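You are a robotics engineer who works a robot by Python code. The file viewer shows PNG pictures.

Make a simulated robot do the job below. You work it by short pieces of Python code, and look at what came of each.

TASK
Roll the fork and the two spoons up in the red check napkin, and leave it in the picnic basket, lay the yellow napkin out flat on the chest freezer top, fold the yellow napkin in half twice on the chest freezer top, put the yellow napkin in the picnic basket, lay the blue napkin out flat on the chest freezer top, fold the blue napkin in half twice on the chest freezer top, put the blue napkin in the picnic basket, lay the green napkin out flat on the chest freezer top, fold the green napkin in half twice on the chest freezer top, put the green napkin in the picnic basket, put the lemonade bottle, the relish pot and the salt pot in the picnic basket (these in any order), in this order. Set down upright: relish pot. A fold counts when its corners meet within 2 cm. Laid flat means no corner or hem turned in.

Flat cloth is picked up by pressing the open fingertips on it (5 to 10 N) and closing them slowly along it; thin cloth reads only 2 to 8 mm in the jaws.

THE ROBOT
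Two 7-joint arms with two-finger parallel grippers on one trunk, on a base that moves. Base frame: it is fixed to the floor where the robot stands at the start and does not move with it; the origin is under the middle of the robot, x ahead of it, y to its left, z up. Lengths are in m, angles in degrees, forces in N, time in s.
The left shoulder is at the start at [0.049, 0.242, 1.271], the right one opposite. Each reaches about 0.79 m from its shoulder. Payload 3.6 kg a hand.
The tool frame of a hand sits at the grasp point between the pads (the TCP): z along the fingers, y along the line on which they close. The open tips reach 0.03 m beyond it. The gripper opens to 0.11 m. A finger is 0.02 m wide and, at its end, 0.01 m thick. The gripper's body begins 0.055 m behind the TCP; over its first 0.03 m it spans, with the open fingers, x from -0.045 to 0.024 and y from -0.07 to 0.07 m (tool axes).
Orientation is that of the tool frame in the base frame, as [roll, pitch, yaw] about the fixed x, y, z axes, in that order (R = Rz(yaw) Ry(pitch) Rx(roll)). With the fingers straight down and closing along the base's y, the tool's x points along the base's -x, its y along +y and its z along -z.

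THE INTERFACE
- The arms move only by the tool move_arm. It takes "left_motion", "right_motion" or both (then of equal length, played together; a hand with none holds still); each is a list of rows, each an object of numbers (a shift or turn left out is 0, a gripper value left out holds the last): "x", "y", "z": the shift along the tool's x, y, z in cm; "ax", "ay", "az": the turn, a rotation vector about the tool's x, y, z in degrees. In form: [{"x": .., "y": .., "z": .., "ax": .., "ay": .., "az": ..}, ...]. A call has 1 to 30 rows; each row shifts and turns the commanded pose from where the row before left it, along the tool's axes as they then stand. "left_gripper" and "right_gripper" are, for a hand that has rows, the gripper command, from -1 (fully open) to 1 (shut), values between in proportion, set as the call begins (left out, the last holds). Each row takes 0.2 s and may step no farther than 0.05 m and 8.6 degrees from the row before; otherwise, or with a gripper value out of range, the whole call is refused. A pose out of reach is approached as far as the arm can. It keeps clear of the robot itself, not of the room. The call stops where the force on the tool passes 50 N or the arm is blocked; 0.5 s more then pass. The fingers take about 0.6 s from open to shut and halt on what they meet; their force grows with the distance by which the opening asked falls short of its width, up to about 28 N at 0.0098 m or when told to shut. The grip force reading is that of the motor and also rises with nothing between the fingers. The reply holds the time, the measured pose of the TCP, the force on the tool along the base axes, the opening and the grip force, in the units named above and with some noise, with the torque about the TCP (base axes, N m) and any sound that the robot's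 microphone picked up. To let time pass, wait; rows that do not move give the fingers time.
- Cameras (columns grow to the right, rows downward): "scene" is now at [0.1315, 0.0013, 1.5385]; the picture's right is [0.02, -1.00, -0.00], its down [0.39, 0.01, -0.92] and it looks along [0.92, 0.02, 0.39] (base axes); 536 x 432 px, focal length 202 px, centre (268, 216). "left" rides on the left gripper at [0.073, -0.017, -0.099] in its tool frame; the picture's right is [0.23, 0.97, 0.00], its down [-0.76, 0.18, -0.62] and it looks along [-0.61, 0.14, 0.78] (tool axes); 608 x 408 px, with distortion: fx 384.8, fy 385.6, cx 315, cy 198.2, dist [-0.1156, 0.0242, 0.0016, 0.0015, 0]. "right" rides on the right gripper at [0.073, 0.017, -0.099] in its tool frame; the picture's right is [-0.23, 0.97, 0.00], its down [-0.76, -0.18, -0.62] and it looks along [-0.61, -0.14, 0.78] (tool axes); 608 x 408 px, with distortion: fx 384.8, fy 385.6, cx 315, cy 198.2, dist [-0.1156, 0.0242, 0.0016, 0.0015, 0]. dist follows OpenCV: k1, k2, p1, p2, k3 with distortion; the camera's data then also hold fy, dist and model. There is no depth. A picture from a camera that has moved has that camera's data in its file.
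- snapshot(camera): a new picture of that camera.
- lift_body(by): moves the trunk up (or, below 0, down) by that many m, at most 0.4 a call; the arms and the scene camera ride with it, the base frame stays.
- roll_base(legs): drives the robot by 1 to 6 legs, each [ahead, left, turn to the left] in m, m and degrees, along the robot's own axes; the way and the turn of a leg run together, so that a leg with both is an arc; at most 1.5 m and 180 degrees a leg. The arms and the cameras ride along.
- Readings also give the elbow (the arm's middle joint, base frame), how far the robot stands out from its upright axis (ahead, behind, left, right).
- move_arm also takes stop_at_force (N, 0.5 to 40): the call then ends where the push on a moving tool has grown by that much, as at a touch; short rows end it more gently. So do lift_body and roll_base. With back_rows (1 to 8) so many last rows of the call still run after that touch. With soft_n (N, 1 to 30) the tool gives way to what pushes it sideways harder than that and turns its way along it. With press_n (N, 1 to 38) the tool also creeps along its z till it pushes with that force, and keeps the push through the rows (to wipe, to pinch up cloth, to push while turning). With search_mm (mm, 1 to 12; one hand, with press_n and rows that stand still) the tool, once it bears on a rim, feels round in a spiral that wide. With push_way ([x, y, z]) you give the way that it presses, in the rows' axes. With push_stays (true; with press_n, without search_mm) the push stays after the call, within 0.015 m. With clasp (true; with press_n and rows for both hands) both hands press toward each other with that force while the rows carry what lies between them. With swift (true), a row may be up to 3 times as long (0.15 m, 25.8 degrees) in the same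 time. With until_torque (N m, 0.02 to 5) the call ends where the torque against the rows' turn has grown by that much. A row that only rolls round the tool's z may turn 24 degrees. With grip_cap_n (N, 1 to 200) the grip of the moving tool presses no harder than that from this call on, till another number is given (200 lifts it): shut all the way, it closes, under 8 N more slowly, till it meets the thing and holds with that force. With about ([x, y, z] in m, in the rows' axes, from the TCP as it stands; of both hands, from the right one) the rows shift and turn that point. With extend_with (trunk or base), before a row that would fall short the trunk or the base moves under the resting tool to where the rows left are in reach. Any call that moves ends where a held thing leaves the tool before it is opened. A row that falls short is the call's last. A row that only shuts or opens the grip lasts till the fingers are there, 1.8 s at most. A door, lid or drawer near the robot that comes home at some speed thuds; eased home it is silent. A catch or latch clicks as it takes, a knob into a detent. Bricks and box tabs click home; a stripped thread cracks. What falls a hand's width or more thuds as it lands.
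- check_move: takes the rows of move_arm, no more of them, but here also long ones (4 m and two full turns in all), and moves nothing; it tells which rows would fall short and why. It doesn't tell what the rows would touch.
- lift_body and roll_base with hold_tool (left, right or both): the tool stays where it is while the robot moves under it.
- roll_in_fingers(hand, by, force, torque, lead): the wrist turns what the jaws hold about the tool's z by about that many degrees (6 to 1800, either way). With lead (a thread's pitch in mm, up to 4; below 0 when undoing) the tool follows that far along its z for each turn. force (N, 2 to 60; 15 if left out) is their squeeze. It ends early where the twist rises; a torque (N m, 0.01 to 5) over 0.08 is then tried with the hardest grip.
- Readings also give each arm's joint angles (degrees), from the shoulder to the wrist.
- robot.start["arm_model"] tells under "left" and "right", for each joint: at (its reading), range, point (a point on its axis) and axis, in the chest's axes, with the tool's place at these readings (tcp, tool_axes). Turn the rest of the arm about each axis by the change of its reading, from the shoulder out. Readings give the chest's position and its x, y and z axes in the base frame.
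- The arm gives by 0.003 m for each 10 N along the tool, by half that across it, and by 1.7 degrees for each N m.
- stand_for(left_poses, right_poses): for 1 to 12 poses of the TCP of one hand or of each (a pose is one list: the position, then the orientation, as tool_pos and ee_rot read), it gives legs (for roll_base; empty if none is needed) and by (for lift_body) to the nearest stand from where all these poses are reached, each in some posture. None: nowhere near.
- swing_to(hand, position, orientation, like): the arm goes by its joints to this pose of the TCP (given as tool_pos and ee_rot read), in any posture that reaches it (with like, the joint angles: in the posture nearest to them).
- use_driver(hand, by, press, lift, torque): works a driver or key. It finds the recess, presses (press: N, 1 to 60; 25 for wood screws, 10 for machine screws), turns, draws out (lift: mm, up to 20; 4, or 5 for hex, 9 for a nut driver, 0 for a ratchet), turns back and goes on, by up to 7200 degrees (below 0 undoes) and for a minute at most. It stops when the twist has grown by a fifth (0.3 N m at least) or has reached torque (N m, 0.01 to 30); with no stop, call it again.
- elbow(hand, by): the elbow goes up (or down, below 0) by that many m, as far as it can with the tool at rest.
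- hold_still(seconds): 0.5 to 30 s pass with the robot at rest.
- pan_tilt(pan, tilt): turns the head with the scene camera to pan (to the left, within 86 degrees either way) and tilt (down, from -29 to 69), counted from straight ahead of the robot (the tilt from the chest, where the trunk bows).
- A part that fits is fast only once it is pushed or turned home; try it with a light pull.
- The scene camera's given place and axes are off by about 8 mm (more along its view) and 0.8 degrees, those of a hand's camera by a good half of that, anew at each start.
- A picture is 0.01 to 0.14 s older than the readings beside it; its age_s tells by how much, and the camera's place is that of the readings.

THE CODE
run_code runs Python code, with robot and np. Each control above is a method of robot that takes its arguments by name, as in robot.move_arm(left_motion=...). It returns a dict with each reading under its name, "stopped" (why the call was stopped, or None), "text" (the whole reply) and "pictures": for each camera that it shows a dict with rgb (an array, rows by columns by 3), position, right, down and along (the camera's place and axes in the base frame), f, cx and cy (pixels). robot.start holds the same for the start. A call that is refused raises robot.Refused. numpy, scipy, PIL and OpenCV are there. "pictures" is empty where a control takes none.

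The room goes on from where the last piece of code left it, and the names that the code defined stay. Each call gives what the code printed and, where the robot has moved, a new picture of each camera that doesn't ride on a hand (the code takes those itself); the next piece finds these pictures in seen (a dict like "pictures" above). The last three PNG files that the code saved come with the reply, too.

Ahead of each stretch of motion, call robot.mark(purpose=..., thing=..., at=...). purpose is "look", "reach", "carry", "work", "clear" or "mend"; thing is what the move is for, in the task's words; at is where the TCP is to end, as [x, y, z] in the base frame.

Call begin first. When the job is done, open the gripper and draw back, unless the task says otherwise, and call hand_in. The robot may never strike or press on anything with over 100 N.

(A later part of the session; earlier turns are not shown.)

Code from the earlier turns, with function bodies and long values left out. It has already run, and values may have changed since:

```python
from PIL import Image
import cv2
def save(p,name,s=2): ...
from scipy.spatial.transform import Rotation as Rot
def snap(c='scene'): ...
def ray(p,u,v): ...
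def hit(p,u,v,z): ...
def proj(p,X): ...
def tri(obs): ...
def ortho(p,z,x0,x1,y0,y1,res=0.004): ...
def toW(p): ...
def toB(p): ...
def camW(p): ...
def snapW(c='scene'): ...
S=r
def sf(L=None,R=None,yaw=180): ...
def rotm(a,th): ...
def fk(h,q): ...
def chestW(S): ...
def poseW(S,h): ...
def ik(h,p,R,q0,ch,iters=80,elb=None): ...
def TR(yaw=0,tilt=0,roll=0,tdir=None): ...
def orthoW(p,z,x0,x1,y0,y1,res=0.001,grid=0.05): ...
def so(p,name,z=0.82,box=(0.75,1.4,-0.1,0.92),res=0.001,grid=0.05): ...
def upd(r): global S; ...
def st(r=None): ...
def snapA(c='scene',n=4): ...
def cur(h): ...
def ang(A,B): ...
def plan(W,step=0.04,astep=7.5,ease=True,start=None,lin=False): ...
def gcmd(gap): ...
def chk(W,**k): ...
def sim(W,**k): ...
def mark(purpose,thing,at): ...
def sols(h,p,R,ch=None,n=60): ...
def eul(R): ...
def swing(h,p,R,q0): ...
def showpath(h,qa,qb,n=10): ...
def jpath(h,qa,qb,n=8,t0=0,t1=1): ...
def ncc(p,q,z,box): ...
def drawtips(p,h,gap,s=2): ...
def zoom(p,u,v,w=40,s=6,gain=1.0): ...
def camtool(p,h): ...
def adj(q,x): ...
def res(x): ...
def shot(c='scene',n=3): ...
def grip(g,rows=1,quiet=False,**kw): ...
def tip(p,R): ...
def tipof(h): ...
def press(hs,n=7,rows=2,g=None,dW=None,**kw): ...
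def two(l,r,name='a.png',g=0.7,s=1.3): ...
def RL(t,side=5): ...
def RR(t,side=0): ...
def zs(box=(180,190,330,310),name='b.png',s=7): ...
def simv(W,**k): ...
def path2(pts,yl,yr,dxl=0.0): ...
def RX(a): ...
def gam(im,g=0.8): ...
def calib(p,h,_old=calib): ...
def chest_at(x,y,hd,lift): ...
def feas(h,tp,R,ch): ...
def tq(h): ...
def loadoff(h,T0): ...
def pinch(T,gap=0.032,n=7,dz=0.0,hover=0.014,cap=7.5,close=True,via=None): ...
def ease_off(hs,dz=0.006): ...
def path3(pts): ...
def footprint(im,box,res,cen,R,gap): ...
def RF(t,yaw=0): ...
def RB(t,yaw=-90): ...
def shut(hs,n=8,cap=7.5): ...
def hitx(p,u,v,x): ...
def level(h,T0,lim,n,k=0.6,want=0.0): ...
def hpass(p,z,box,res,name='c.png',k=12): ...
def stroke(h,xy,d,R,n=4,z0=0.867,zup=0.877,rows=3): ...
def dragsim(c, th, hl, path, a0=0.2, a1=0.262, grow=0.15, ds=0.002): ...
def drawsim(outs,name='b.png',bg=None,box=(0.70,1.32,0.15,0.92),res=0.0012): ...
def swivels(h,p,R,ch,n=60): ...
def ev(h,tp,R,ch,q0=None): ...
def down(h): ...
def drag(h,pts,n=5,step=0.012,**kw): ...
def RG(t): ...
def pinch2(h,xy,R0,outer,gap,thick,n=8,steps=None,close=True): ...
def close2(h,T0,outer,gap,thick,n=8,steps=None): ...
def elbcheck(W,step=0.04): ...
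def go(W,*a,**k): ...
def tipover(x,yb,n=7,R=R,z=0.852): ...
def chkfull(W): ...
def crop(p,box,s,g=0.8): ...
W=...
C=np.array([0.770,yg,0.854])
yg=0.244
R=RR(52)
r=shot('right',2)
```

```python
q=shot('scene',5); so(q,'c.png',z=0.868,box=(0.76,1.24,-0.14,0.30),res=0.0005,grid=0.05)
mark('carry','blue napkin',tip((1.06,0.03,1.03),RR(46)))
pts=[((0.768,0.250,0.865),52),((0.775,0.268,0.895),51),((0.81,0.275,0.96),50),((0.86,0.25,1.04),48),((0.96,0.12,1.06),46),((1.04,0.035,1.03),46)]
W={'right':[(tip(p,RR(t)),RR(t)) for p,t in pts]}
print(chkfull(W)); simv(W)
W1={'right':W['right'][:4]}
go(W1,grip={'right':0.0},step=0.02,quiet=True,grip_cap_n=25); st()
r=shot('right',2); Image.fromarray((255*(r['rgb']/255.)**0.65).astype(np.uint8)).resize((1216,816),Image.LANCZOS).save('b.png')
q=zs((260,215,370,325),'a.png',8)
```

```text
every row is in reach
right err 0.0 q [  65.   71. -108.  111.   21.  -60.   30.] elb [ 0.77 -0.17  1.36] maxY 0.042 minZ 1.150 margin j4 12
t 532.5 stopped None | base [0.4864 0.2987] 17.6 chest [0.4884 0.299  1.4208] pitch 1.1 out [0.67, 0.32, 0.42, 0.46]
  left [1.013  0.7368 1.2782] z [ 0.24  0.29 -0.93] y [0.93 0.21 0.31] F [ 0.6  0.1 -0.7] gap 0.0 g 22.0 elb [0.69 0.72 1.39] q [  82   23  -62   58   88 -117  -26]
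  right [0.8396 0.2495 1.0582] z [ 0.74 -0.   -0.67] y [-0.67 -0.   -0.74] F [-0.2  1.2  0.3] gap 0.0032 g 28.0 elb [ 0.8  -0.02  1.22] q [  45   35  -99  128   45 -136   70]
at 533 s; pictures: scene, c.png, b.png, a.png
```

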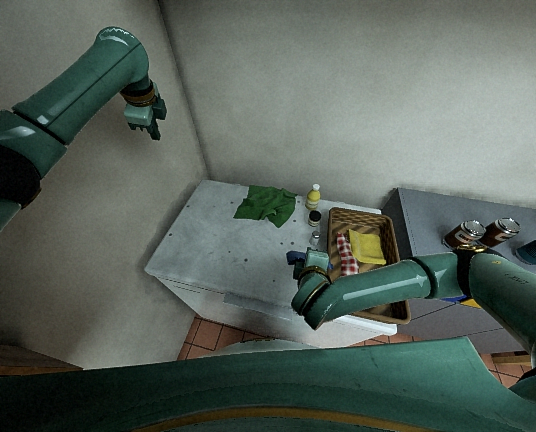

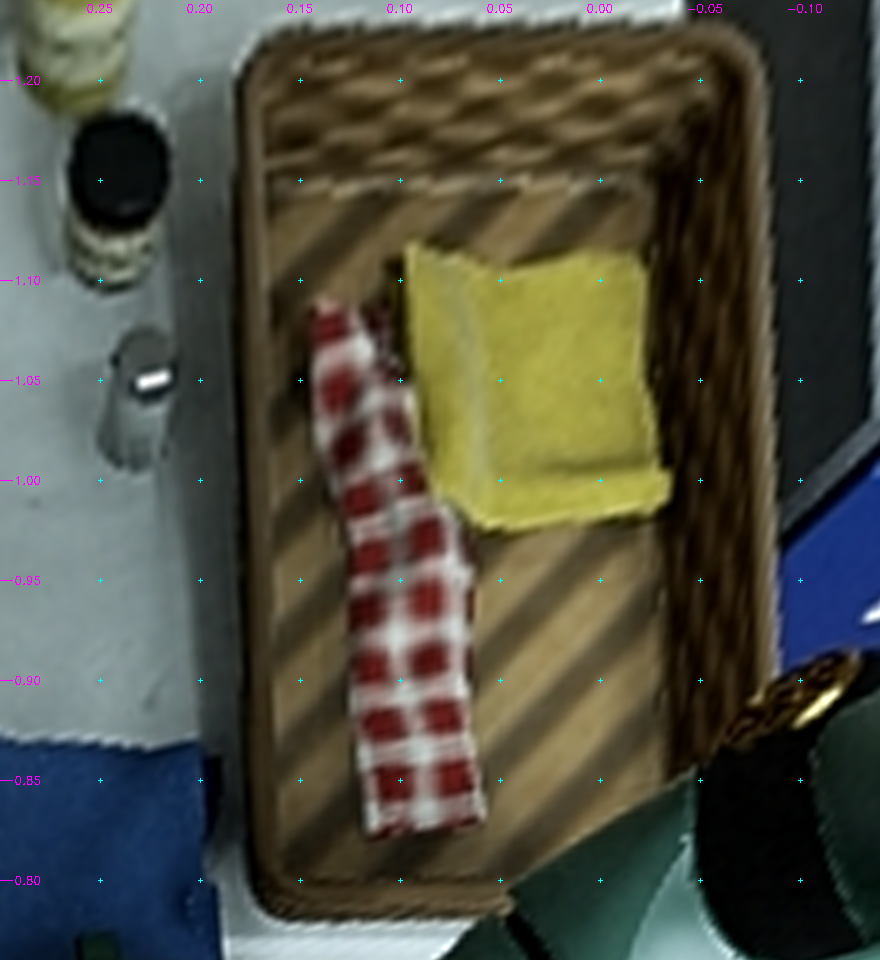

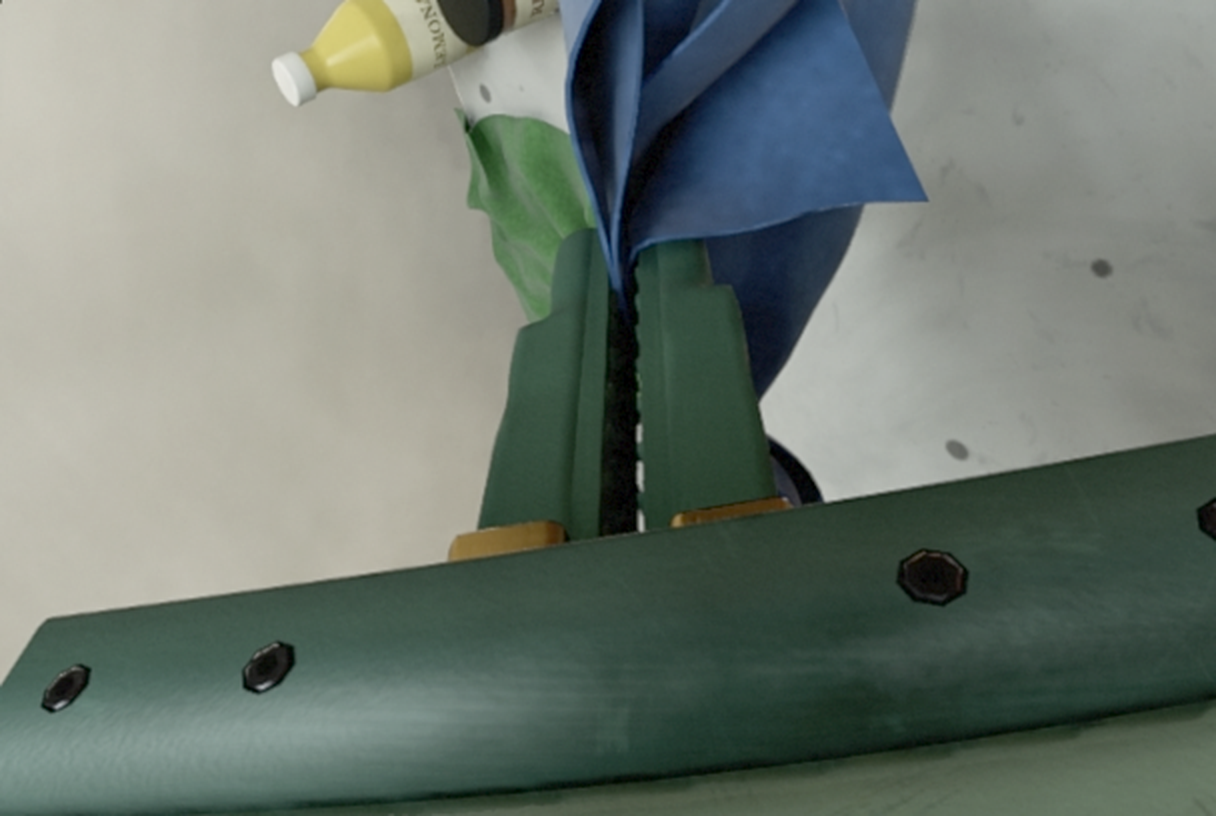

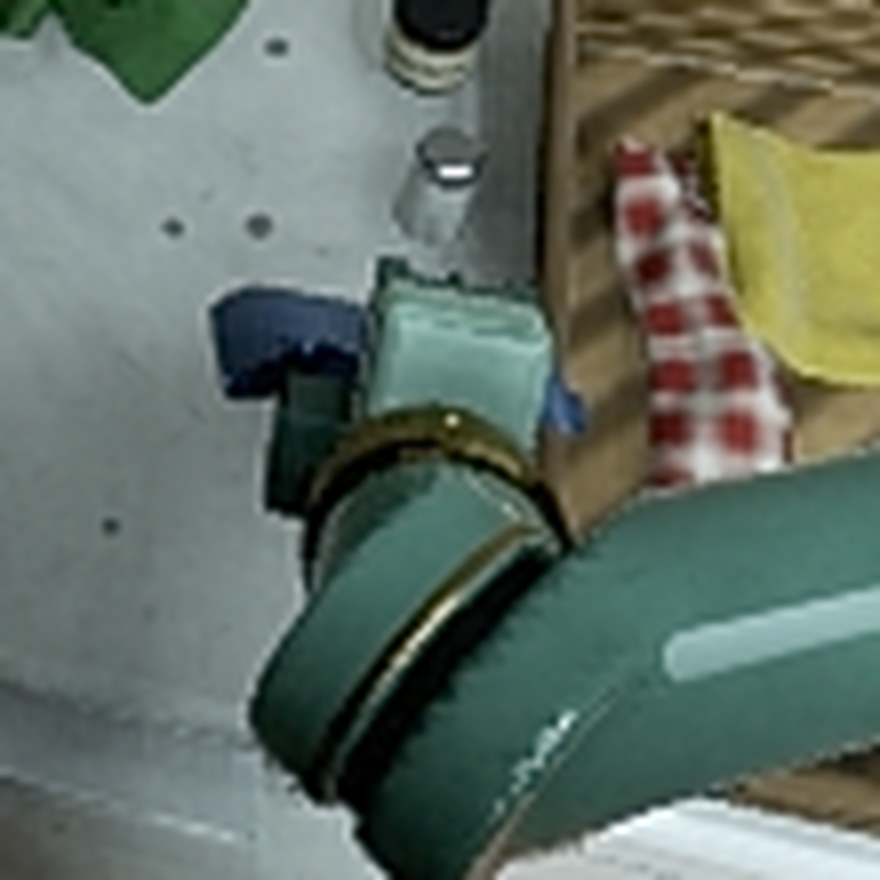

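```python
t0=tipof('right'); print(t0)
def raypts(p,u,v,ref,ds):
    o,d=ray(p,u,v)
    for s in ds:
        X=o+d*s; print('  s',round(s,3),(X-ref).round(3),'dist',round(np.linalg.norm(X-ref),3))
raypts(r,928/2,200/2,t0,np.arange(0.08,0.19,0.01))
print('silhouette')
raypts(r,915/2,5/2,t0,np.arange(0.12,0.24,0.02))
l=shot('left',2); Image.fromarray((255*(l['rgb']/255.)**0.65).astype(np.uint8)).save('a.png'); print(proj(l,t0),proj(l,[1.05,0.03,0.95]))
```

```text
[0.8617 0.2495 1.038 ]
  s 0.08 [-0.068 -0.032  0.013] dist 0.076
  s 0.09 [-0.063 -0.028  0.005] dist 0.069
  s 0.1 [-0.059 -0.023 -0.003] dist 0.063
  s 0.11 [-0.054 -0.018 -0.01 ] dist 0.058
  s 0.12 [-0.05  -0.014 -0.018] dist 0.055
  s 0.13 [-0.045 -0.009 -0.026] dist 0.053
  s 0.14 [-0.041 -0.005 -0.034] dist 0.053
  s 0.15 [-0.036 -0.    -0.041] dist 0.055
  s 0.16 [-0.032  0.004 -0.049] dist 0.059
  s 0.17 [-0.027  0.009 -0.057] dist 0.063
  s 0.18 [-0.023  0.013 -0.064] dist 0.07
silhouette
  s 0.12 [-0.044 -0.039 -0.026] dist 0.064
  s 0.14 [-0.034 -0.034 -0.042] dist 0.064
  s 0.16 [-0.024 -0.029 -0.059] dist 0.07
  s 0.18 [-0.014 -0.024 -0.075] dist 0.081
  s 0.2 [-0.004 -0.02  -0.092] dist 0.094
  s 0.22 [ 0.006 -0.015 -0.109] dist 0.11
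[[-40.6923 427.4785]] [[100.0865 456.6829]]
at 533 s; pictures: a.png
```

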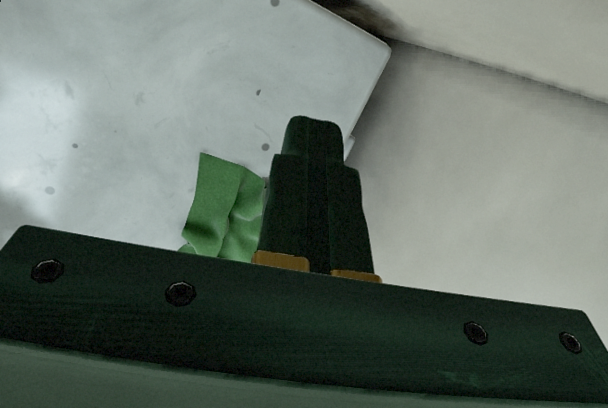

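```python
mark('carry','blue napkin',tip((1.022,0.035,0.893),RR(42)))
pts=[((0.97,0.13,1.055),46),((1.08,0.05,1.035),45),((1.118,0.035,0.995),45)]
W={'right':[(tip(p,RR(t)),RR(t)) for p,t in pts]}
print(chkfull(W))
go(W,step=0.025,quiet=True,hold=2); st()
r=shot('right',2); Image.fromarray((255*(r['rgb']/255.)**0.65).astype(np.uint8)).resize((1216,816),Image.LANCZOS).save('b.png')
q=zs((310,180,420,290),'a.png',8)
l=shot('left',2); Image.fromarray((255*(l['rgb']/255.)**0.65).astype(np.uint8)).save('c.png')
```

```text
every row is in reach
t 536.9 stopped None | base [0.4863 0.2987] 17.6 chest [0.4884 0.2985 1.4222] pitch 1.1 out [0.67, 0.32, 0.42, 0.57]
  left [1.0126 0.7361 1.2779] z [ 0.24  0.29 -0.93] y [0.93 0.21 0.31] F [ 0.5  0.2 -0.6] gap 0.0 g 22.2 elb [0.69 0.72 1.39] q [  82   23  -62   58   88 -116  -26]
  right [1.0967 0.035  1.0141] z [ 0.71  0.   -0.71] y [-0.71  0.01 -0.71] F [-0.1  1.1  0.6] gap 0.0032 g 27.3 elb [ 0.81 -0.12  1.34] q [  66   60 -108   88   23  -45   23]
at 537 s; pictures: scene, b.png, a.png, c.png
```

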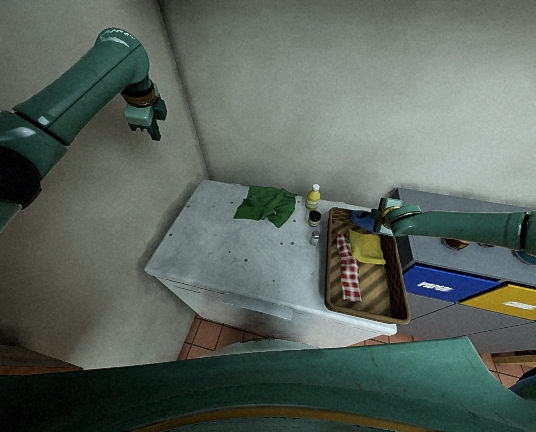

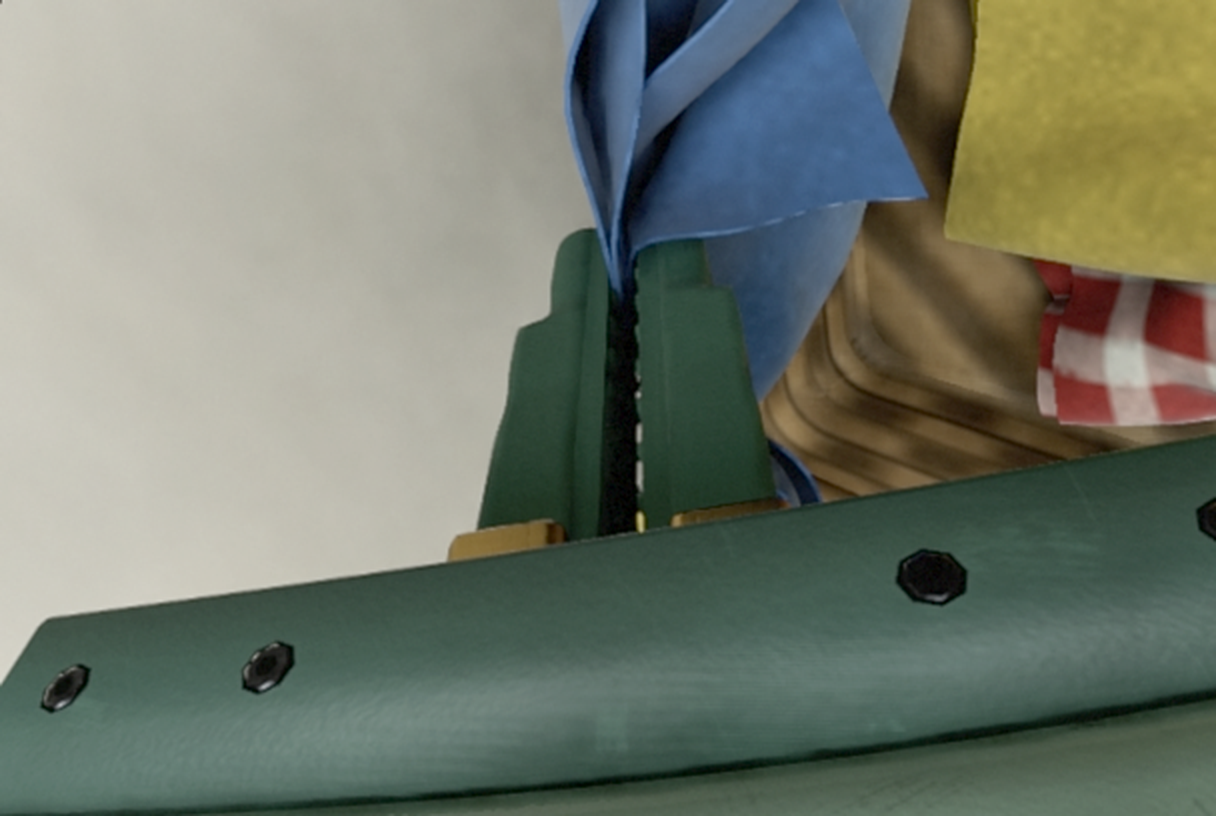

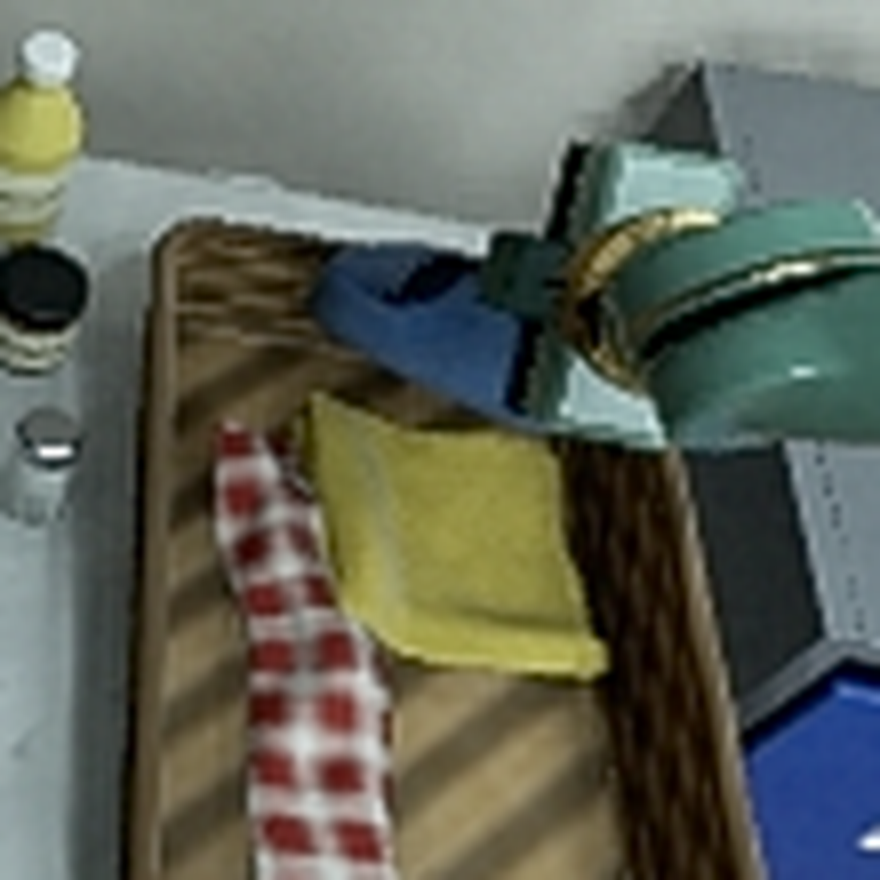

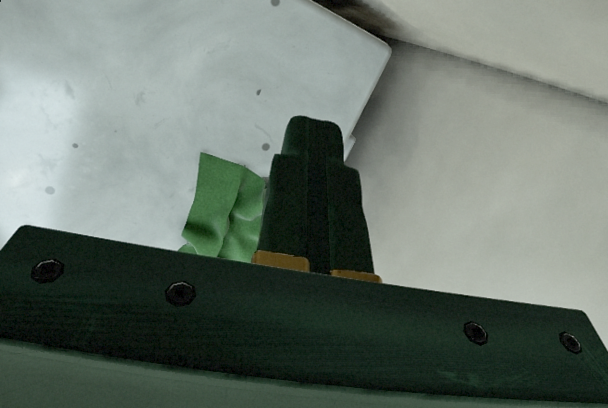

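```python
t0=tipof('right'); print(t0)
sil=[(910,5),(895,100),(865,205),(835,280),(790,350),(760,400),(820,500),(800,455)]
im=crop(q,(310,180,420,290),8); im=np.array(im)
for k,(u,v) in enumerate(sil):
    o,d=ray(r,u/2,v/2); ss=np.arange(0.12,0.30,0.02)
    pts=o+ss[:,None]*d; uv=(proj(q,pts)-[310,180]+0.5)*8
    for s_,a,P in zip(ss,uv,pts):
        cv2.circle(im,tuple(int(x) for x in a),3,[(255,0,0),(0,255,0),(255,255,0),(255,0,255),(0,255,255),(255,255,255),(255,128,0),(128,128,255)][k],-1)
    print((u,v),[tuple((P-t0).round(3)) for P in pts[1::2]])
Image.fromarray(im).save('a.png')
```

```text
[1.1179 0.0351 0.9929]
(910, 5) [(np.float64(-0.035), np.float64(-0.034), np.float64(-0.04)), (np.float64(-0.017), np.float64(-0.024), np.float64(-0.074)), (np.float64(0.002), np.float64(-0.014), np.float64(-0.108)), (np.float64(0.021), np.float64(-0.004), np.float64(-0.142))]
(895, 100) [(np.float64(-0.035), np.float64(-0.02), np.float64(-0.035)), (np.float64(-0.016), np.float64(-0.006), np.float64(-0.068)), (np.float64(0.003), np.float64(0.008), np.float64(-0.1)), (np.float64(0.022), np.float64(0.022), np.float64(-0.133))]
(865, 205) [(np.float64(-0.033), np.float64(-0.005), np.float64(-0.026)), (np.float64(-0.014), np.float64(0.014), np.float64(-0.056)), (np.float64(0.005), np.float64(0.032), np.float64(-0.086)), (np.float64(0.024), np.float64(0.05), np.float64(-0.116))]
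(835, 280) [(np.float64(-0.031), np.float64(0.006), np.float64(-0.018)), (np.float64(-0.012), np.float64(0.027), np.float64(-0.045)), (np.float64(0.008), np.float64(0.049), np.float64(-0.073)), (np.float64(0.027), np.float64(0.07), np.float64(-0.101))]
(790, 350) [(np.float64(-0.028), np.float64(0.015), np.float64(-0.007)), (np.float64(-0.008), np.float64(0.039), np.float64(-0.032)), (np.float64(0.013), np.float64(0.063), np.float64(-0.056)), (np.float64(0.033), np.float64(0.087), np.float64(-0.081))]
(760, 400) [(np.float64(-0.027), np.float64(0.022), np.float64(0.001)), (np.float64(-0.006), np.float64(0.047), np.float64(-0.021)), (np.float64(0.015), np.float64(0.073), np.float64(-0.044)), (np.float64(0.036), np.float64(0.099), np.float64(-0.066))]
(820, 500) [(np.float64(-0.041), np.float64(0.035), np.float64(0.006)), (np.float64(-0.024), np.float64(0.065), np.float64(-0.015)), (np.float64(-0.008), np.float64(0.095), np.float64(-0.036)), (np.float64(0.009), np.float64(0.124), np.float64(-0.057))]
(800, 455) [(np.float64(-0.036), np.float64(0.029), np.float64(0.003)), (np.float64(-0.017), np.float64(0.058), np.float64(-0.019)), (np.float64(0.001), np.float64(0.086), np.float64(-0.041)), (np.float64(0.02), np.float64(0.114), np.float64(-0.063))]
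at 537 s; pictures: a.png
```

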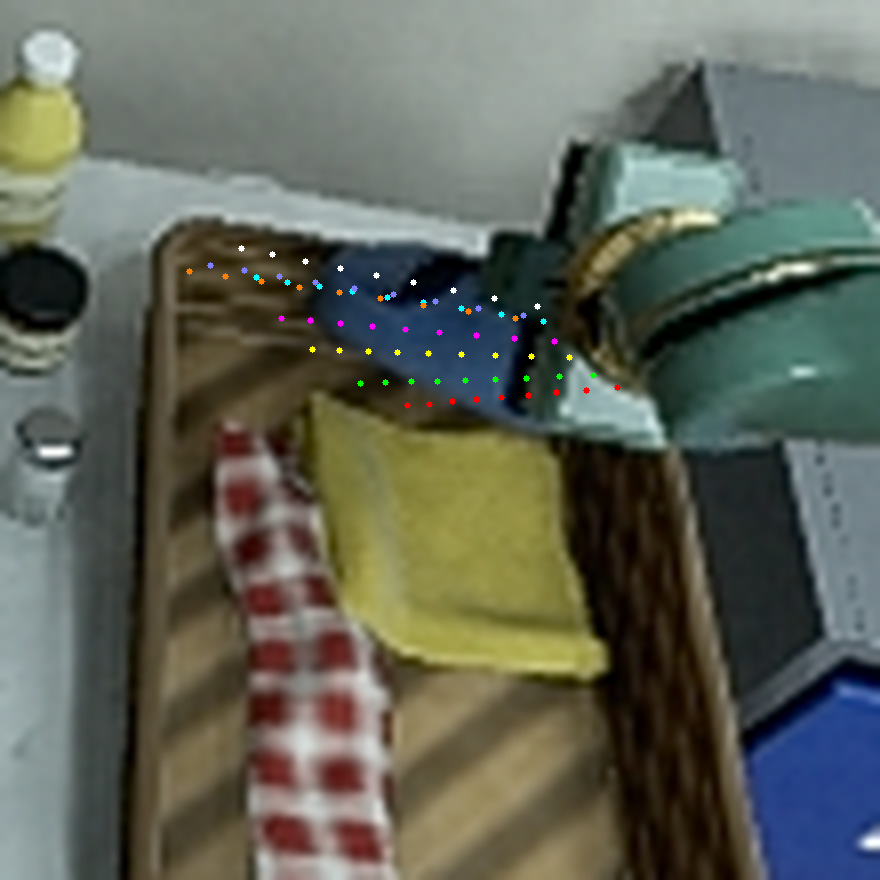

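```python
yb=0.035
pts=[((1.108,yb,0.979),45),((1.080,yb,0.968),45),((1.055,yb,0.952),45),((1.035,yb,0.930),44)]
W={'right':[(tip(p,RR(t)),RR(t)) for p,t in pts]}
go(W,step=0.012,quiet=True,hold=1); st()
r=shot('right',2); Image.fromarray((255*(r['rgb']/255.)**0.65).astype(np.uint8)).resize((1216,816),Image.LANCZOS).save('b.png')
q=zs((310,180,420,290),'a.png',8)
```

```text
t 539.5 stopped None | base [0.4864 0.2987] 17.6 chest [0.4885 0.2986 1.4222] pitch 1.1 out [0.67, 0.32, 0.42, 0.57]
  left [1.0127 0.7364 1.2779] z [ 0.24  0.29 -0.93] y [0.93 0.21 0.31] F [ 0.3  0.  -0.7] gap 0.0 g 22.1 elb [0.69 0.72 1.39] q [  82   23  -62   58   88 -116  -26]
  right [1.0145 0.0351 0.9514] z [ 0.69 -0.01 -0.72] y [-0.72 -0.   -0.69] F [-0.1  1.   0.3] gap 0.0032 g 28.0 elb [ 0.78 -0.13  1.3 ] q [  52   60 -105   94   10  -53   38]
at 540 s; pictures: scene, b.png, a.png
```

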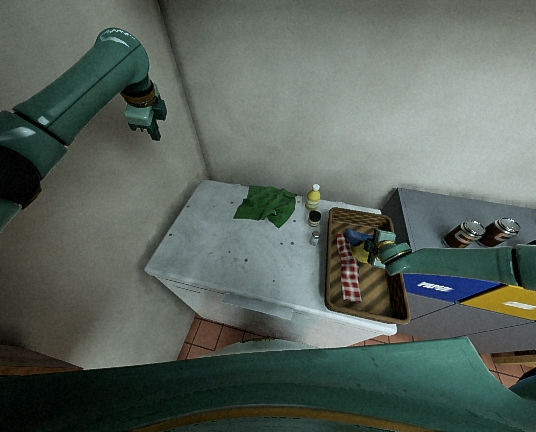

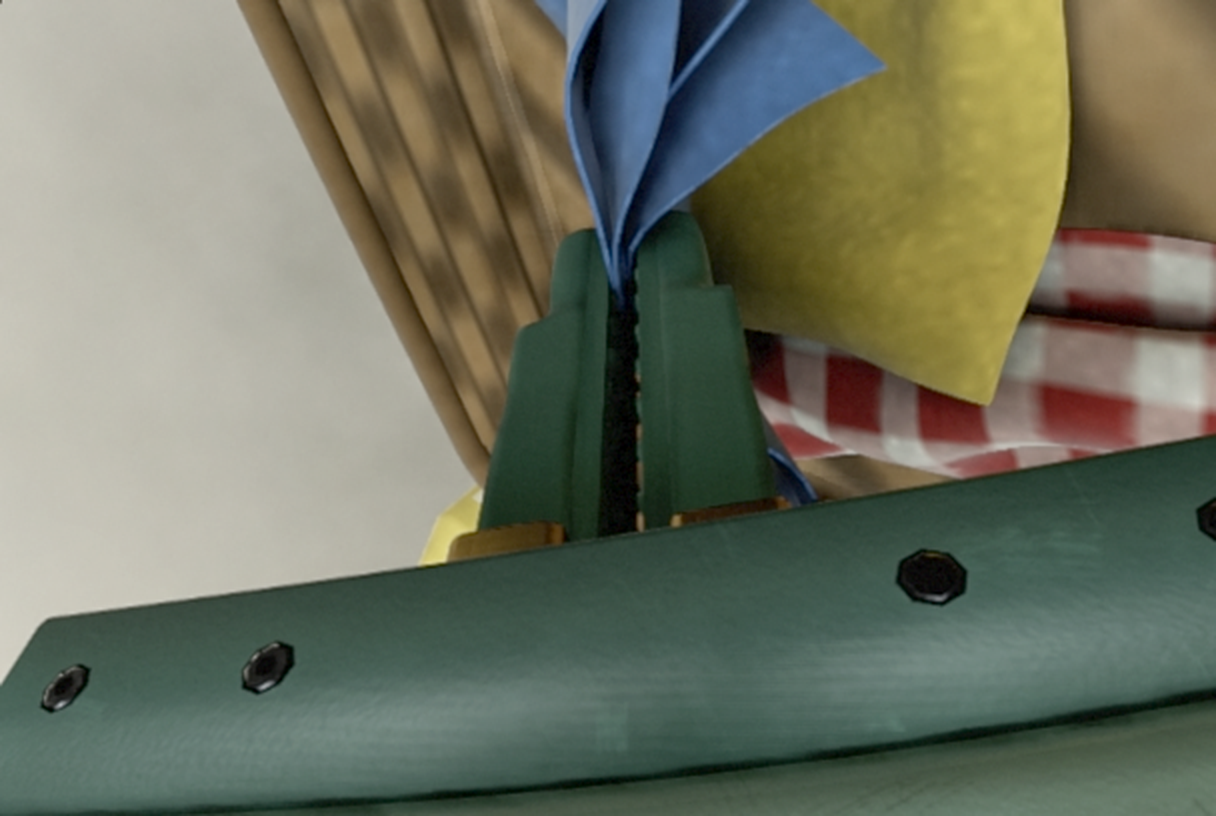

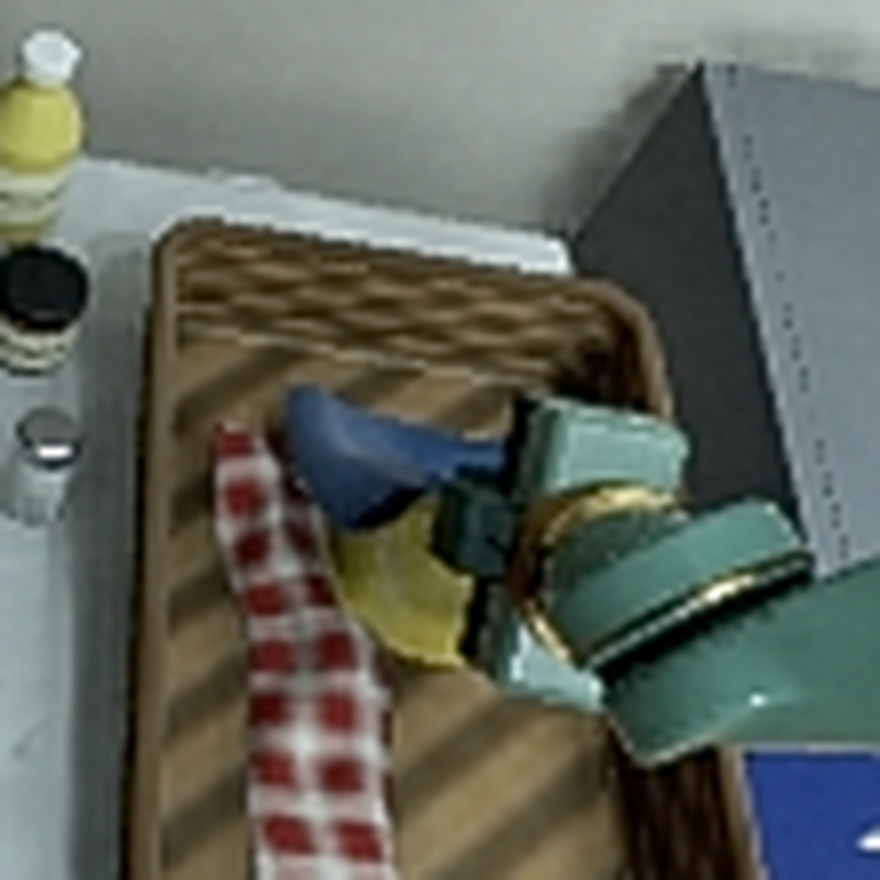

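```python
t0=tipof('right'); print(t0)
raypts(r,885/2,68/2,t0,np.arange(0.09,0.17,0.01))
# yellow near bend
for uv in [(1070,100),(1060,230),(990,403)]: print([hit(r,uv[0]/2,uv[1]/2,z).round(3) for z in (0.87,0.885)])
```

```text
[1.0353 0.0349 0.9298]
  s 0.09 [-0.057 -0.041  0.007] dist 0.07
  s 0.1 [-0.052 -0.038 -0.002] dist 0.064
  s 0.11 [-0.047 -0.035 -0.01 ] dist 0.06
  s 0.12 [-0.043 -0.032 -0.018] dist 0.056
  s 0.13 [-0.038 -0.029 -0.027] dist 0.055
  s 0.14 [-0.033 -0.026 -0.035] dist 0.055
  s 0.15 [-0.029 -0.023 -0.043] dist 0.057
  s 0.16 [-0.024 -0.02  -0.052] dist 0.06
  s 0.17 [-0.019 -0.017 -0.06 ] dist 0.065
[array([0.98 , 0.022, 0.87 ]), array([0.975, 0.016, 0.885])]
[array([0.979, 0.048, 0.87 ]), array([0.975, 0.039, 0.885])]
[array([0.991, 0.096, 0.87 ]), array([0.985, 0.082, 0.885])]
at 540 s; pictures: none, as the robot has not moved
```

```python
pts=[((1.022,0.036,0.910),43),((1.015,0.039,0.897),42)]
W={'right':[(tip(p,RR(t)),RR(t)) for p,t in pts]}
go(W,step=0.010,quiet=True,hold=1); st()
r=shot('right',2); Image.fromarray((255*(r['rgb']/255.)**0.65).astype(np.uint8)).resize((1216,816),Image.LANCZOS).save('b.png')
q=zs((310,180,420,290),'a.png',8)
```

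```text
t 541.2 stopped None | base [0.4864 0.2987] 17.6 chest [0.4883 0.2985 1.422 ] pitch 1.1 out [0.67, 0.32, 0.42, 0.56]
  left [1.0125 0.7363 1.278 ] z [ 0.24  0.29 -0.93] y [0.93 0.21 0.31] F [ 0.2  0.3 -0.5] gap 0.0 g 21.6 elb [0.69 0.72 1.39] q [  82   23  -62   58   88 -116  -26]
  right [0.9945 0.0392 0.9194] z [ 0.67  0.   -0.74] y [-0.74 -0.   -0.67] F [-0.2  0.6  0.4] gap 0.0032 g 27.2 elb [ 0.78 -0.12  1.29] q [  49   57 -107   91    6  -53   43]
at 541 s; pictures: scene, b.png, a.png
```

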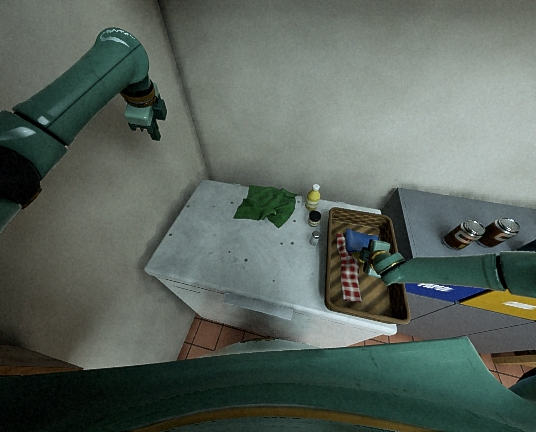

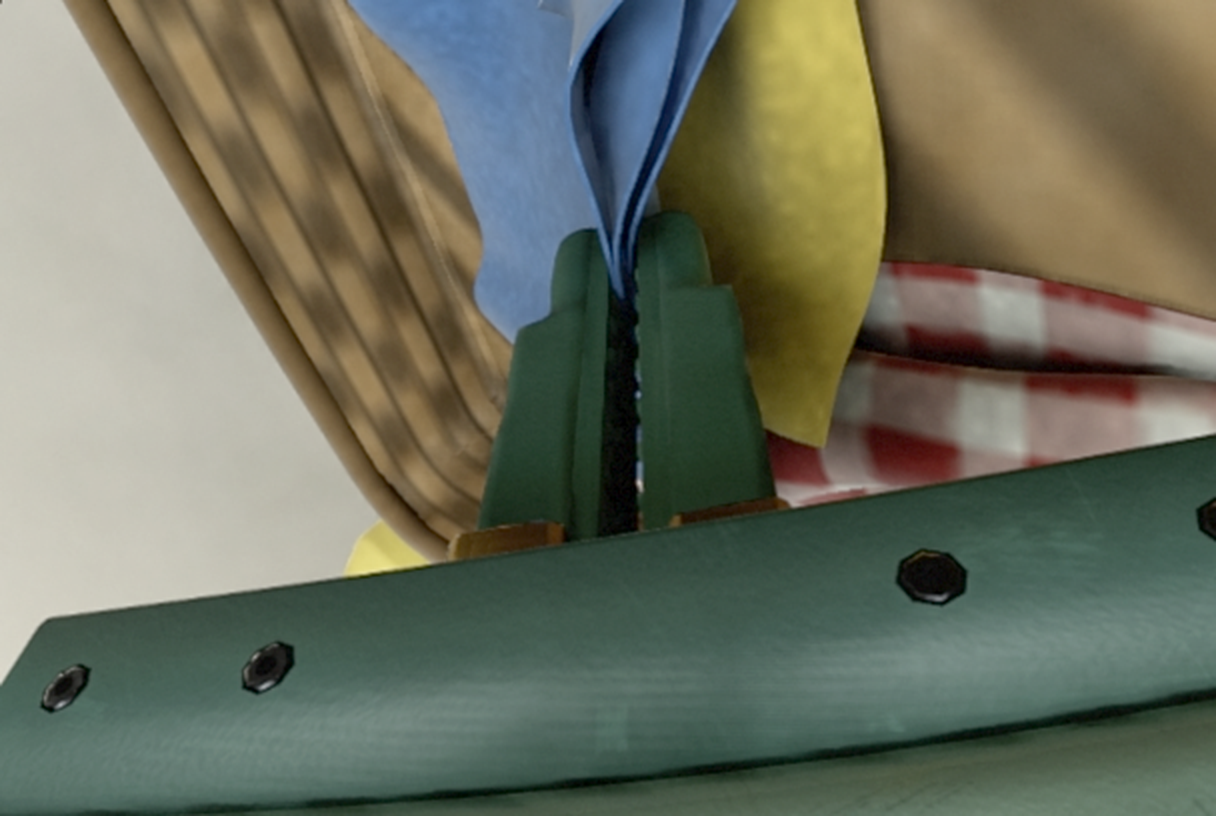

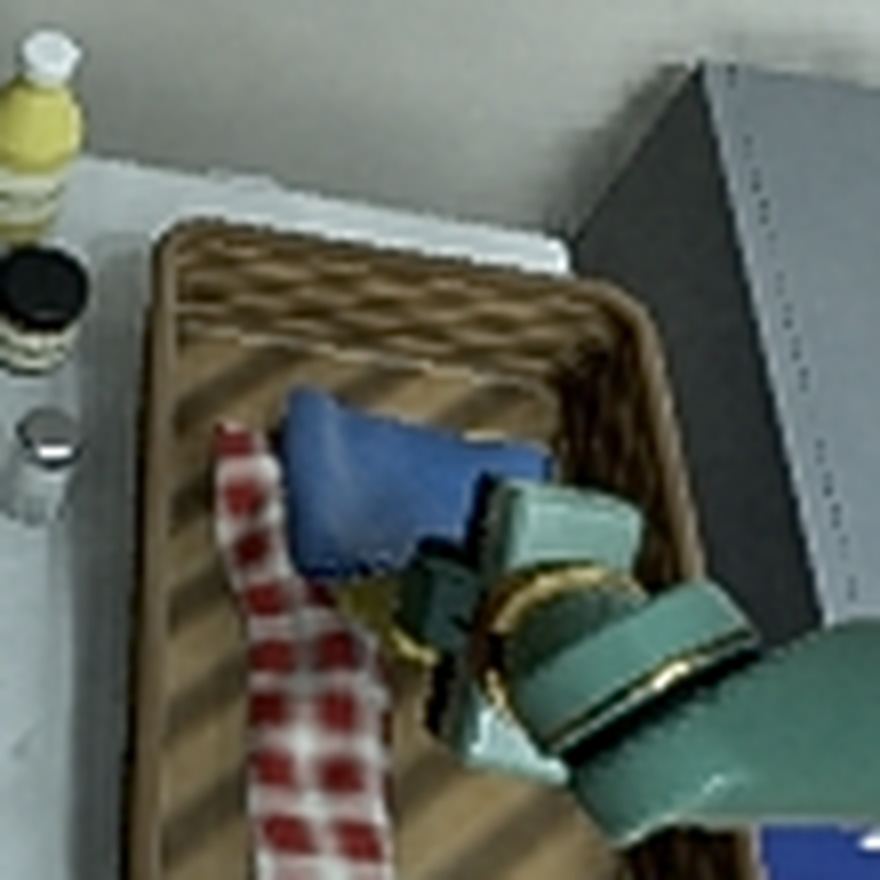

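```python
R=RR(42)
go({'right':[(tip((1.007,0.039,0.893),R),R)]},step=0.010,quiet=True)
mark('clear','blue napkin',(0.95,0.04,0.99))
grip({'right':0.017},rows=2,quiet=True)
p,_=cur('right')
go({'right':[(p+[-0.018,0,0.012],R),(p+[-0.034,0,0.028],R),(tip((0.965,0.04,0.965),RR(25)),RR(25))]},step=0.015,quiet=True,hold=2); st()
r=shot('right',2); Image.fromarray((255*(r['rgb']/255.)**0.65).astype(np.uint8)).resize((1216,816),Image.LANCZOS).save('b.png')
q=zs((310,180,420,290),'a.png',8)
```

```text
t 544.7 stopped None | base [0.4864 0.2987] 17.6 chest [0.4885 0.2987 1.422 ] pitch 1.1 out [0.67, 0.32, 0.42, 0.59]
  left [1.0127 0.7364 1.2778] z [ 0.24  0.29 -0.93] y [0.93 0.21 0.31] F [ 0.2  0.3 -0.6] gap 0.0 g 21.8 elb [0.69 0.72 1.39] q [  82   23  -62   58   88 -116  -26]
  right [0.9524 0.0406 0.9923] z [ 0.42 -0.01 -0.91] y [-0.91 -0.   -0.42] F [0.  0.6 0.1] gap 0.0172 g 0.0 elb [ 0.77 -0.16  1.35] q [  62   69 -108  110   44  -58   16]
at 545 s; pictures: scene, b.png, a.png
```

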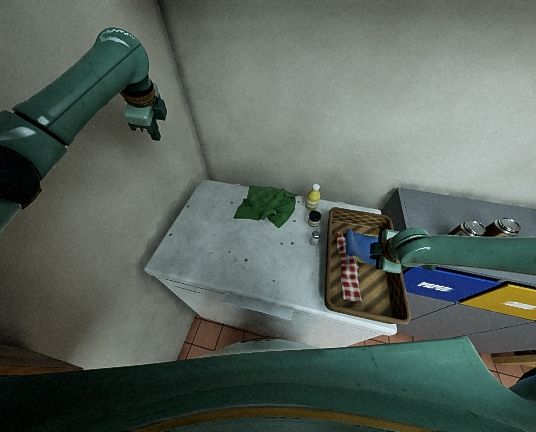

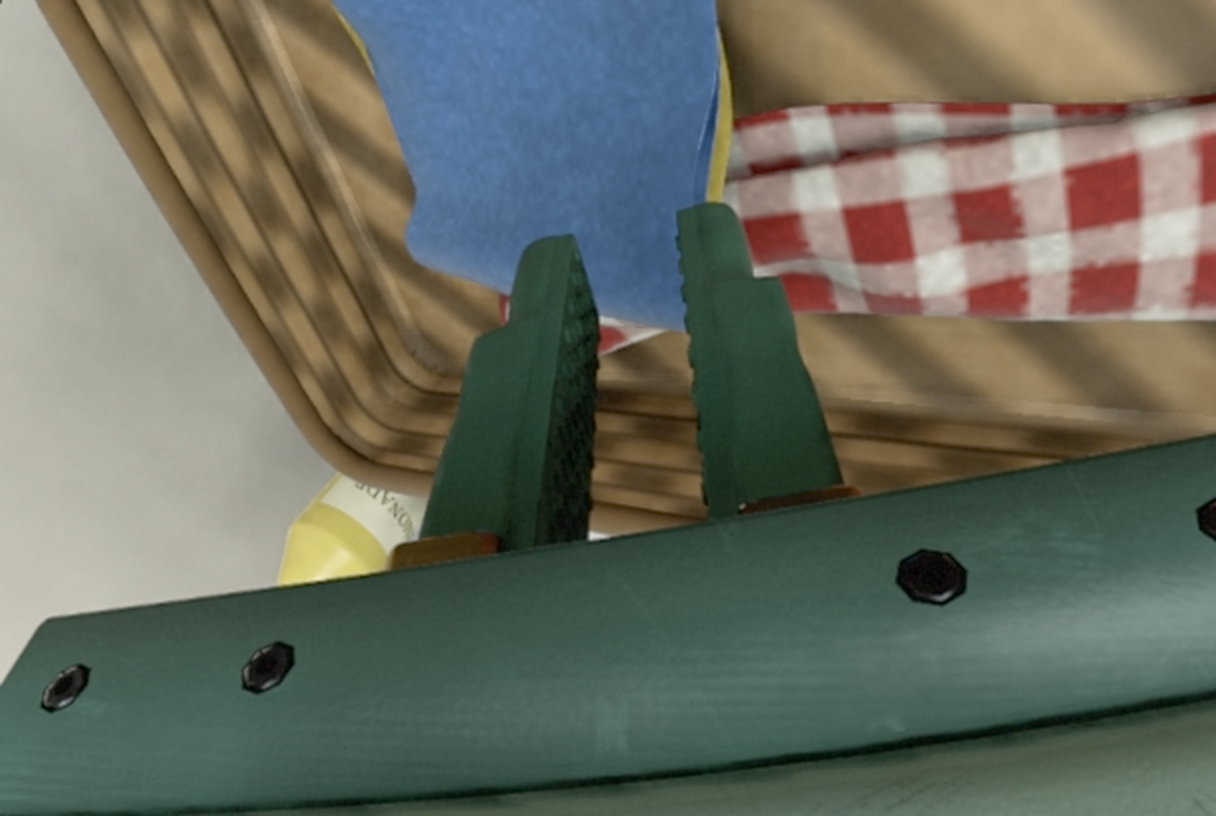

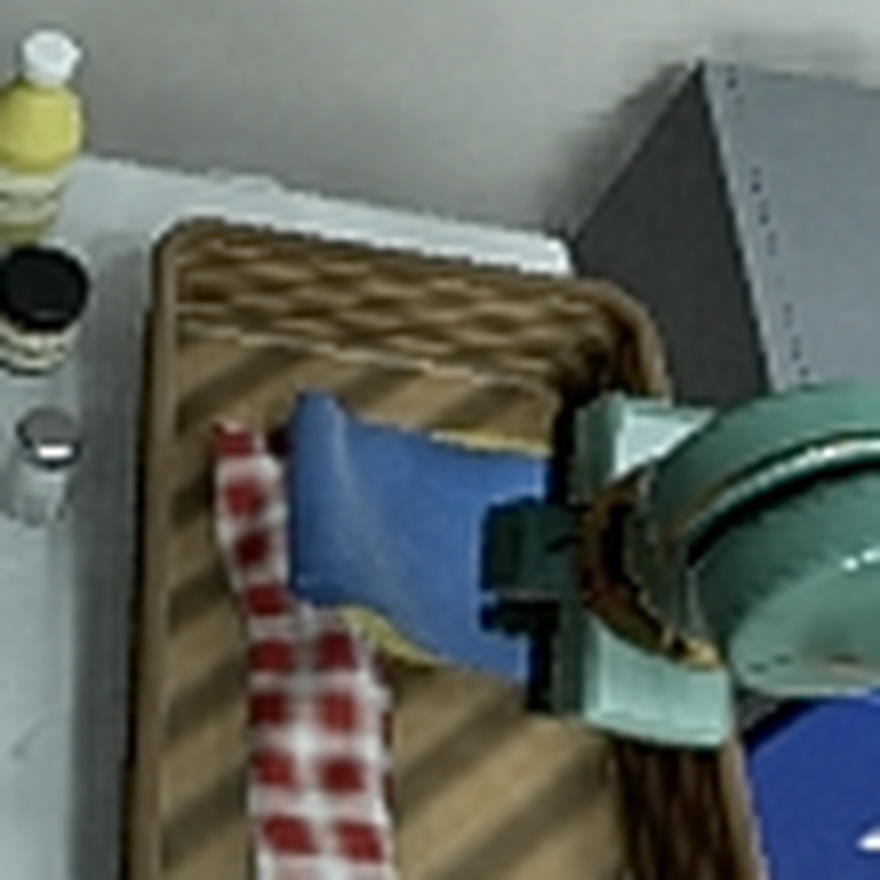

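```python
q=shot('scene',8); so(q,'a.png',z=0.855,box=(0.98,1.34,0.26,0.66),res=0.0004,grid=0.02)
def chl(l):
    if l>=0.15: return chestW(S)
    # interpolate between lift -0.1 / 0 / 0.15 as measured
    c0=chest_at(0.4864,0.2987,17.6,min(l,0))
    if l<=0: return c0
    f=0.0325*(1-l/0.15)+0.002*l/0.15; pit=4.7*(1-l/0.15)+1.1*l/0.15
    Rz=Rot.from_euler('z',17.6,degrees=True).as_matrix()
    return np.array([0.4864,0.2987,1.2727+l])+Rz@np.array([f,0,0]), Rz@Rot.from_euler('y',pit,degrees=True).as_matrix()
for l in (0.15,0.1,0.05,0.0):
    ch=chl(l); print('lift',l)
    for h,tp,R in [('left',(1.035,0.55,0.853),RL(0,0)),('left',(1.07,0.55,0.925),RL(16,2)),('left',(0.905,0.55,0.868),RL(40,8)),('right',(1.035,0.33,0.853),RR(0)),('right',(0.905,0.33,0.868),RR(40)),('right',(1.10,0.47,0.853),TR(90)),('right',(0.926,0.555,0.853),TR(180)),('right',(0.926,0.36,0.869),RG(40))]:
        print('  ',h,tp,ev(h,tp,R,ch))
```

```text
lift 0.15
   left (1.035, 0.55, 0.853) ('NO', array([0.702, 0.538, 1.259]), array([ 54.,  -4., -69.,  22.,  71., -70., -60.]), 'j2 18')
   left (1.07, 0.55, 0.925) ('NO', array([0.707, 0.555, 1.27 ]), array([ 61., -12., -74.,   7.,  73., -55., -69.]), 'j4 4')
   left (0.905, 0.55, 0.868) ('ok', array([0.561, 0.674, 1.171]), array([ 33.,  23., -79.,  76.,  11., -57.,  -6.]), 'j2 45')
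   right (1.035, 0.33, 0.853) ('NO', array([0.801, 0.206, 1.244]), array([ 57.,   0., -94.,  21.,  98., -66., -30.]), 'j4 18')
   right (0.905, 0.33, 0.868) ('ok', array([0.79 , 0.086, 1.19 ]), array([  44.,   15., -104.,   80.,   30.,  -90.,   53.]), 'j2 37')
   right (1.1, 0.47, 0.853) ('NO', array([0.791, 0.24 , 1.261]), array([ 59.,  -6., -94.,  22.,  93., -64., -21.]), 'j2 16')
   right (0.926, 0.555, 0.853) ('NO', array([0.746, 0.272, 1.246]), array([ 54., -16., -98.,  18.,  88., -70., -94.]), 'j2 7')
   right (0.926, 0.36, 0.869) ('ok', array([0.856, 0.067, 1.274]), array([  65.,   21., -131.,   65.,   10.,   12.,  -35.]), 'j3 15')
lift 0.1
   left (1.035, 0.55, 0.853) ('NO', array([0.722, 0.541, 1.229]), array([ 59.,  -5., -63.,  22.,  70., -78., -59.]), 'j2 17')
   left (1.07, 0.55, 0.925) ('NO', array([0.727, 0.559, 1.241]), array([ 67., -13., -66.,   7.,  70., -62., -68.]), 'j4 5')
   left (0.905, 0.55, 0.868) ('ok', array([0.564, 0.703, 1.134]), array([ 36.,  28., -78.,  90.,  18., -68.,  -5.]), 'j2 50')
   right (1.035, 0.33, 0.853) ('ok', array([0.849, 0.162, 1.218]), array([ 64.,   5., -98.,  32., 102., -71., -22.]), 'j2 27')
   right (0.905, 0.33, 0.868) ('ok', array([0.814, 0.07 , 1.154]), array([  48.,   19., -102.,   93.,   36., -102.,   56.]), 'j2 42')
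   right (1.1, 0.47, 0.853) ('NO', array([0.815, 0.239, 1.225]), array([ 63., -16., -84.,   4.,  90., -71., -30.]), 'j4 2')
   right (0.926, 0.555, 0.853) ('NO', array([0.77 , 0.281, 1.215]), array([ 59., -17., -94.,  21.,  89., -75., -92.]), 'j2 6')
   right (0.926, 0.36, 0.869) ('ok', array([0.884, 0.05 , 1.269]), array([  76.,   26., -134.,   81.,   22.,    4.,  -41.]), 'j3 12')
lift 0.05
   left (1.035, 0.55, 0.853) ('NO', array([0.741, 0.544, 1.199]), array([ 63.,  -6., -57.,  22.,  70., -86., -57.]), 'j2 16')
   left (1.07, 0.55, 0.925) ('ok', array([0.732, 0.602, 1.192]), array([ 67.,  -0., -66.,  38.,  71., -80., -48.]), 'j2 22')
   left (0.905, 0.55, 0.868) ('ok', array([0.572, 0.726, 1.097]), array([ 39.,  32., -77., 102.,  25., -79.,  -3.]), 'j4 42')
   right (1.035, 0.33, 0.853) ('ok', array([0.885, 0.116, 1.199]), array([  71.,   15., -100.,   55.,  102.,  -77.,   -7.]), 'j2 37')
   right (0.905, 0.33, 0.868) ('ok', array([0.835, 0.061, 1.116]), array([  51.,   22., -100.,  105.,   44., -113.,   59.]), 'j4 39')
   right (1.1, 0.47, 0.853) ('NO', array([0.833, 0.248, 1.196]), array([ 69., -17., -80.,   4.,  91., -77., -27.]), 'j4 2')
   right (0.926, 0.555, 0.853) ('NO', array([0.791, 0.288, 1.185]), array([  64.,  -21.,  -84.,    4.,   88.,  -79., -100.]), 'j2 2')
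   right (0.926, 0.36, 0.869) ('ok', array([0.903, 0.034, 1.259]), array([  85.,   30., -136.,   93.,   36.,   -2.,  -49.]), 'j3 11')
lift 0.0
   left (1.035, 0.55, 0.853) ('NO', array([0.759, 0.548, 1.169]), array([ 72., -11., -64.,  11.,  82., -88., -60.]), 'j4 9')
   left (1.07, 0.55, 0.925) ('ok', array([0.736, 0.636, 1.148]), array([ 69.,   6., -65.,  53.,  76., -92., -38.]), 'j2 28')
   left (0.905, 0.55, 0.868) ('ok', array([0.583, 0.743, 1.061]), array([ 43.,  34., -76., 112.,  33., -89.,  -0.]), 'j4 32')
   right (1.035, 0.33, 0.853) ('ok', array([0.908, 0.092, 1.177]), array([  77.,   21., -100.,   68.,  104.,  -83.,    2.]), 'j2 43')
   right (0.905, 0.33, 0.868) ('ok', array([0.855, 0.058, 1.079]), array([  55.,   24.,  -97.,  115.,   54., -126.,   65.]), 'j4 29')
   right (1.1, 0.47, 0.853) ('NO', array([0.857, 0.244, 1.166]), array([ 74., -15., -81.,  10.,  96., -83., -22.]), 'j2 8')
   right (0.926, 0.555, 0.853) ('NO', array([0.812, 0.294, 1.159]), array([ 71., -21., -93.,  23., 100., -87., -86.]), 'j2 2')
   right (0.926, 0.36, 0.869) ('ok', array([0.913, 0.016, 1.244]), array([  93.,   34., -135.,  104.,   51.,   -8.,  -60.]), 'j3 11')
at 545 s; pictures: a.png
```

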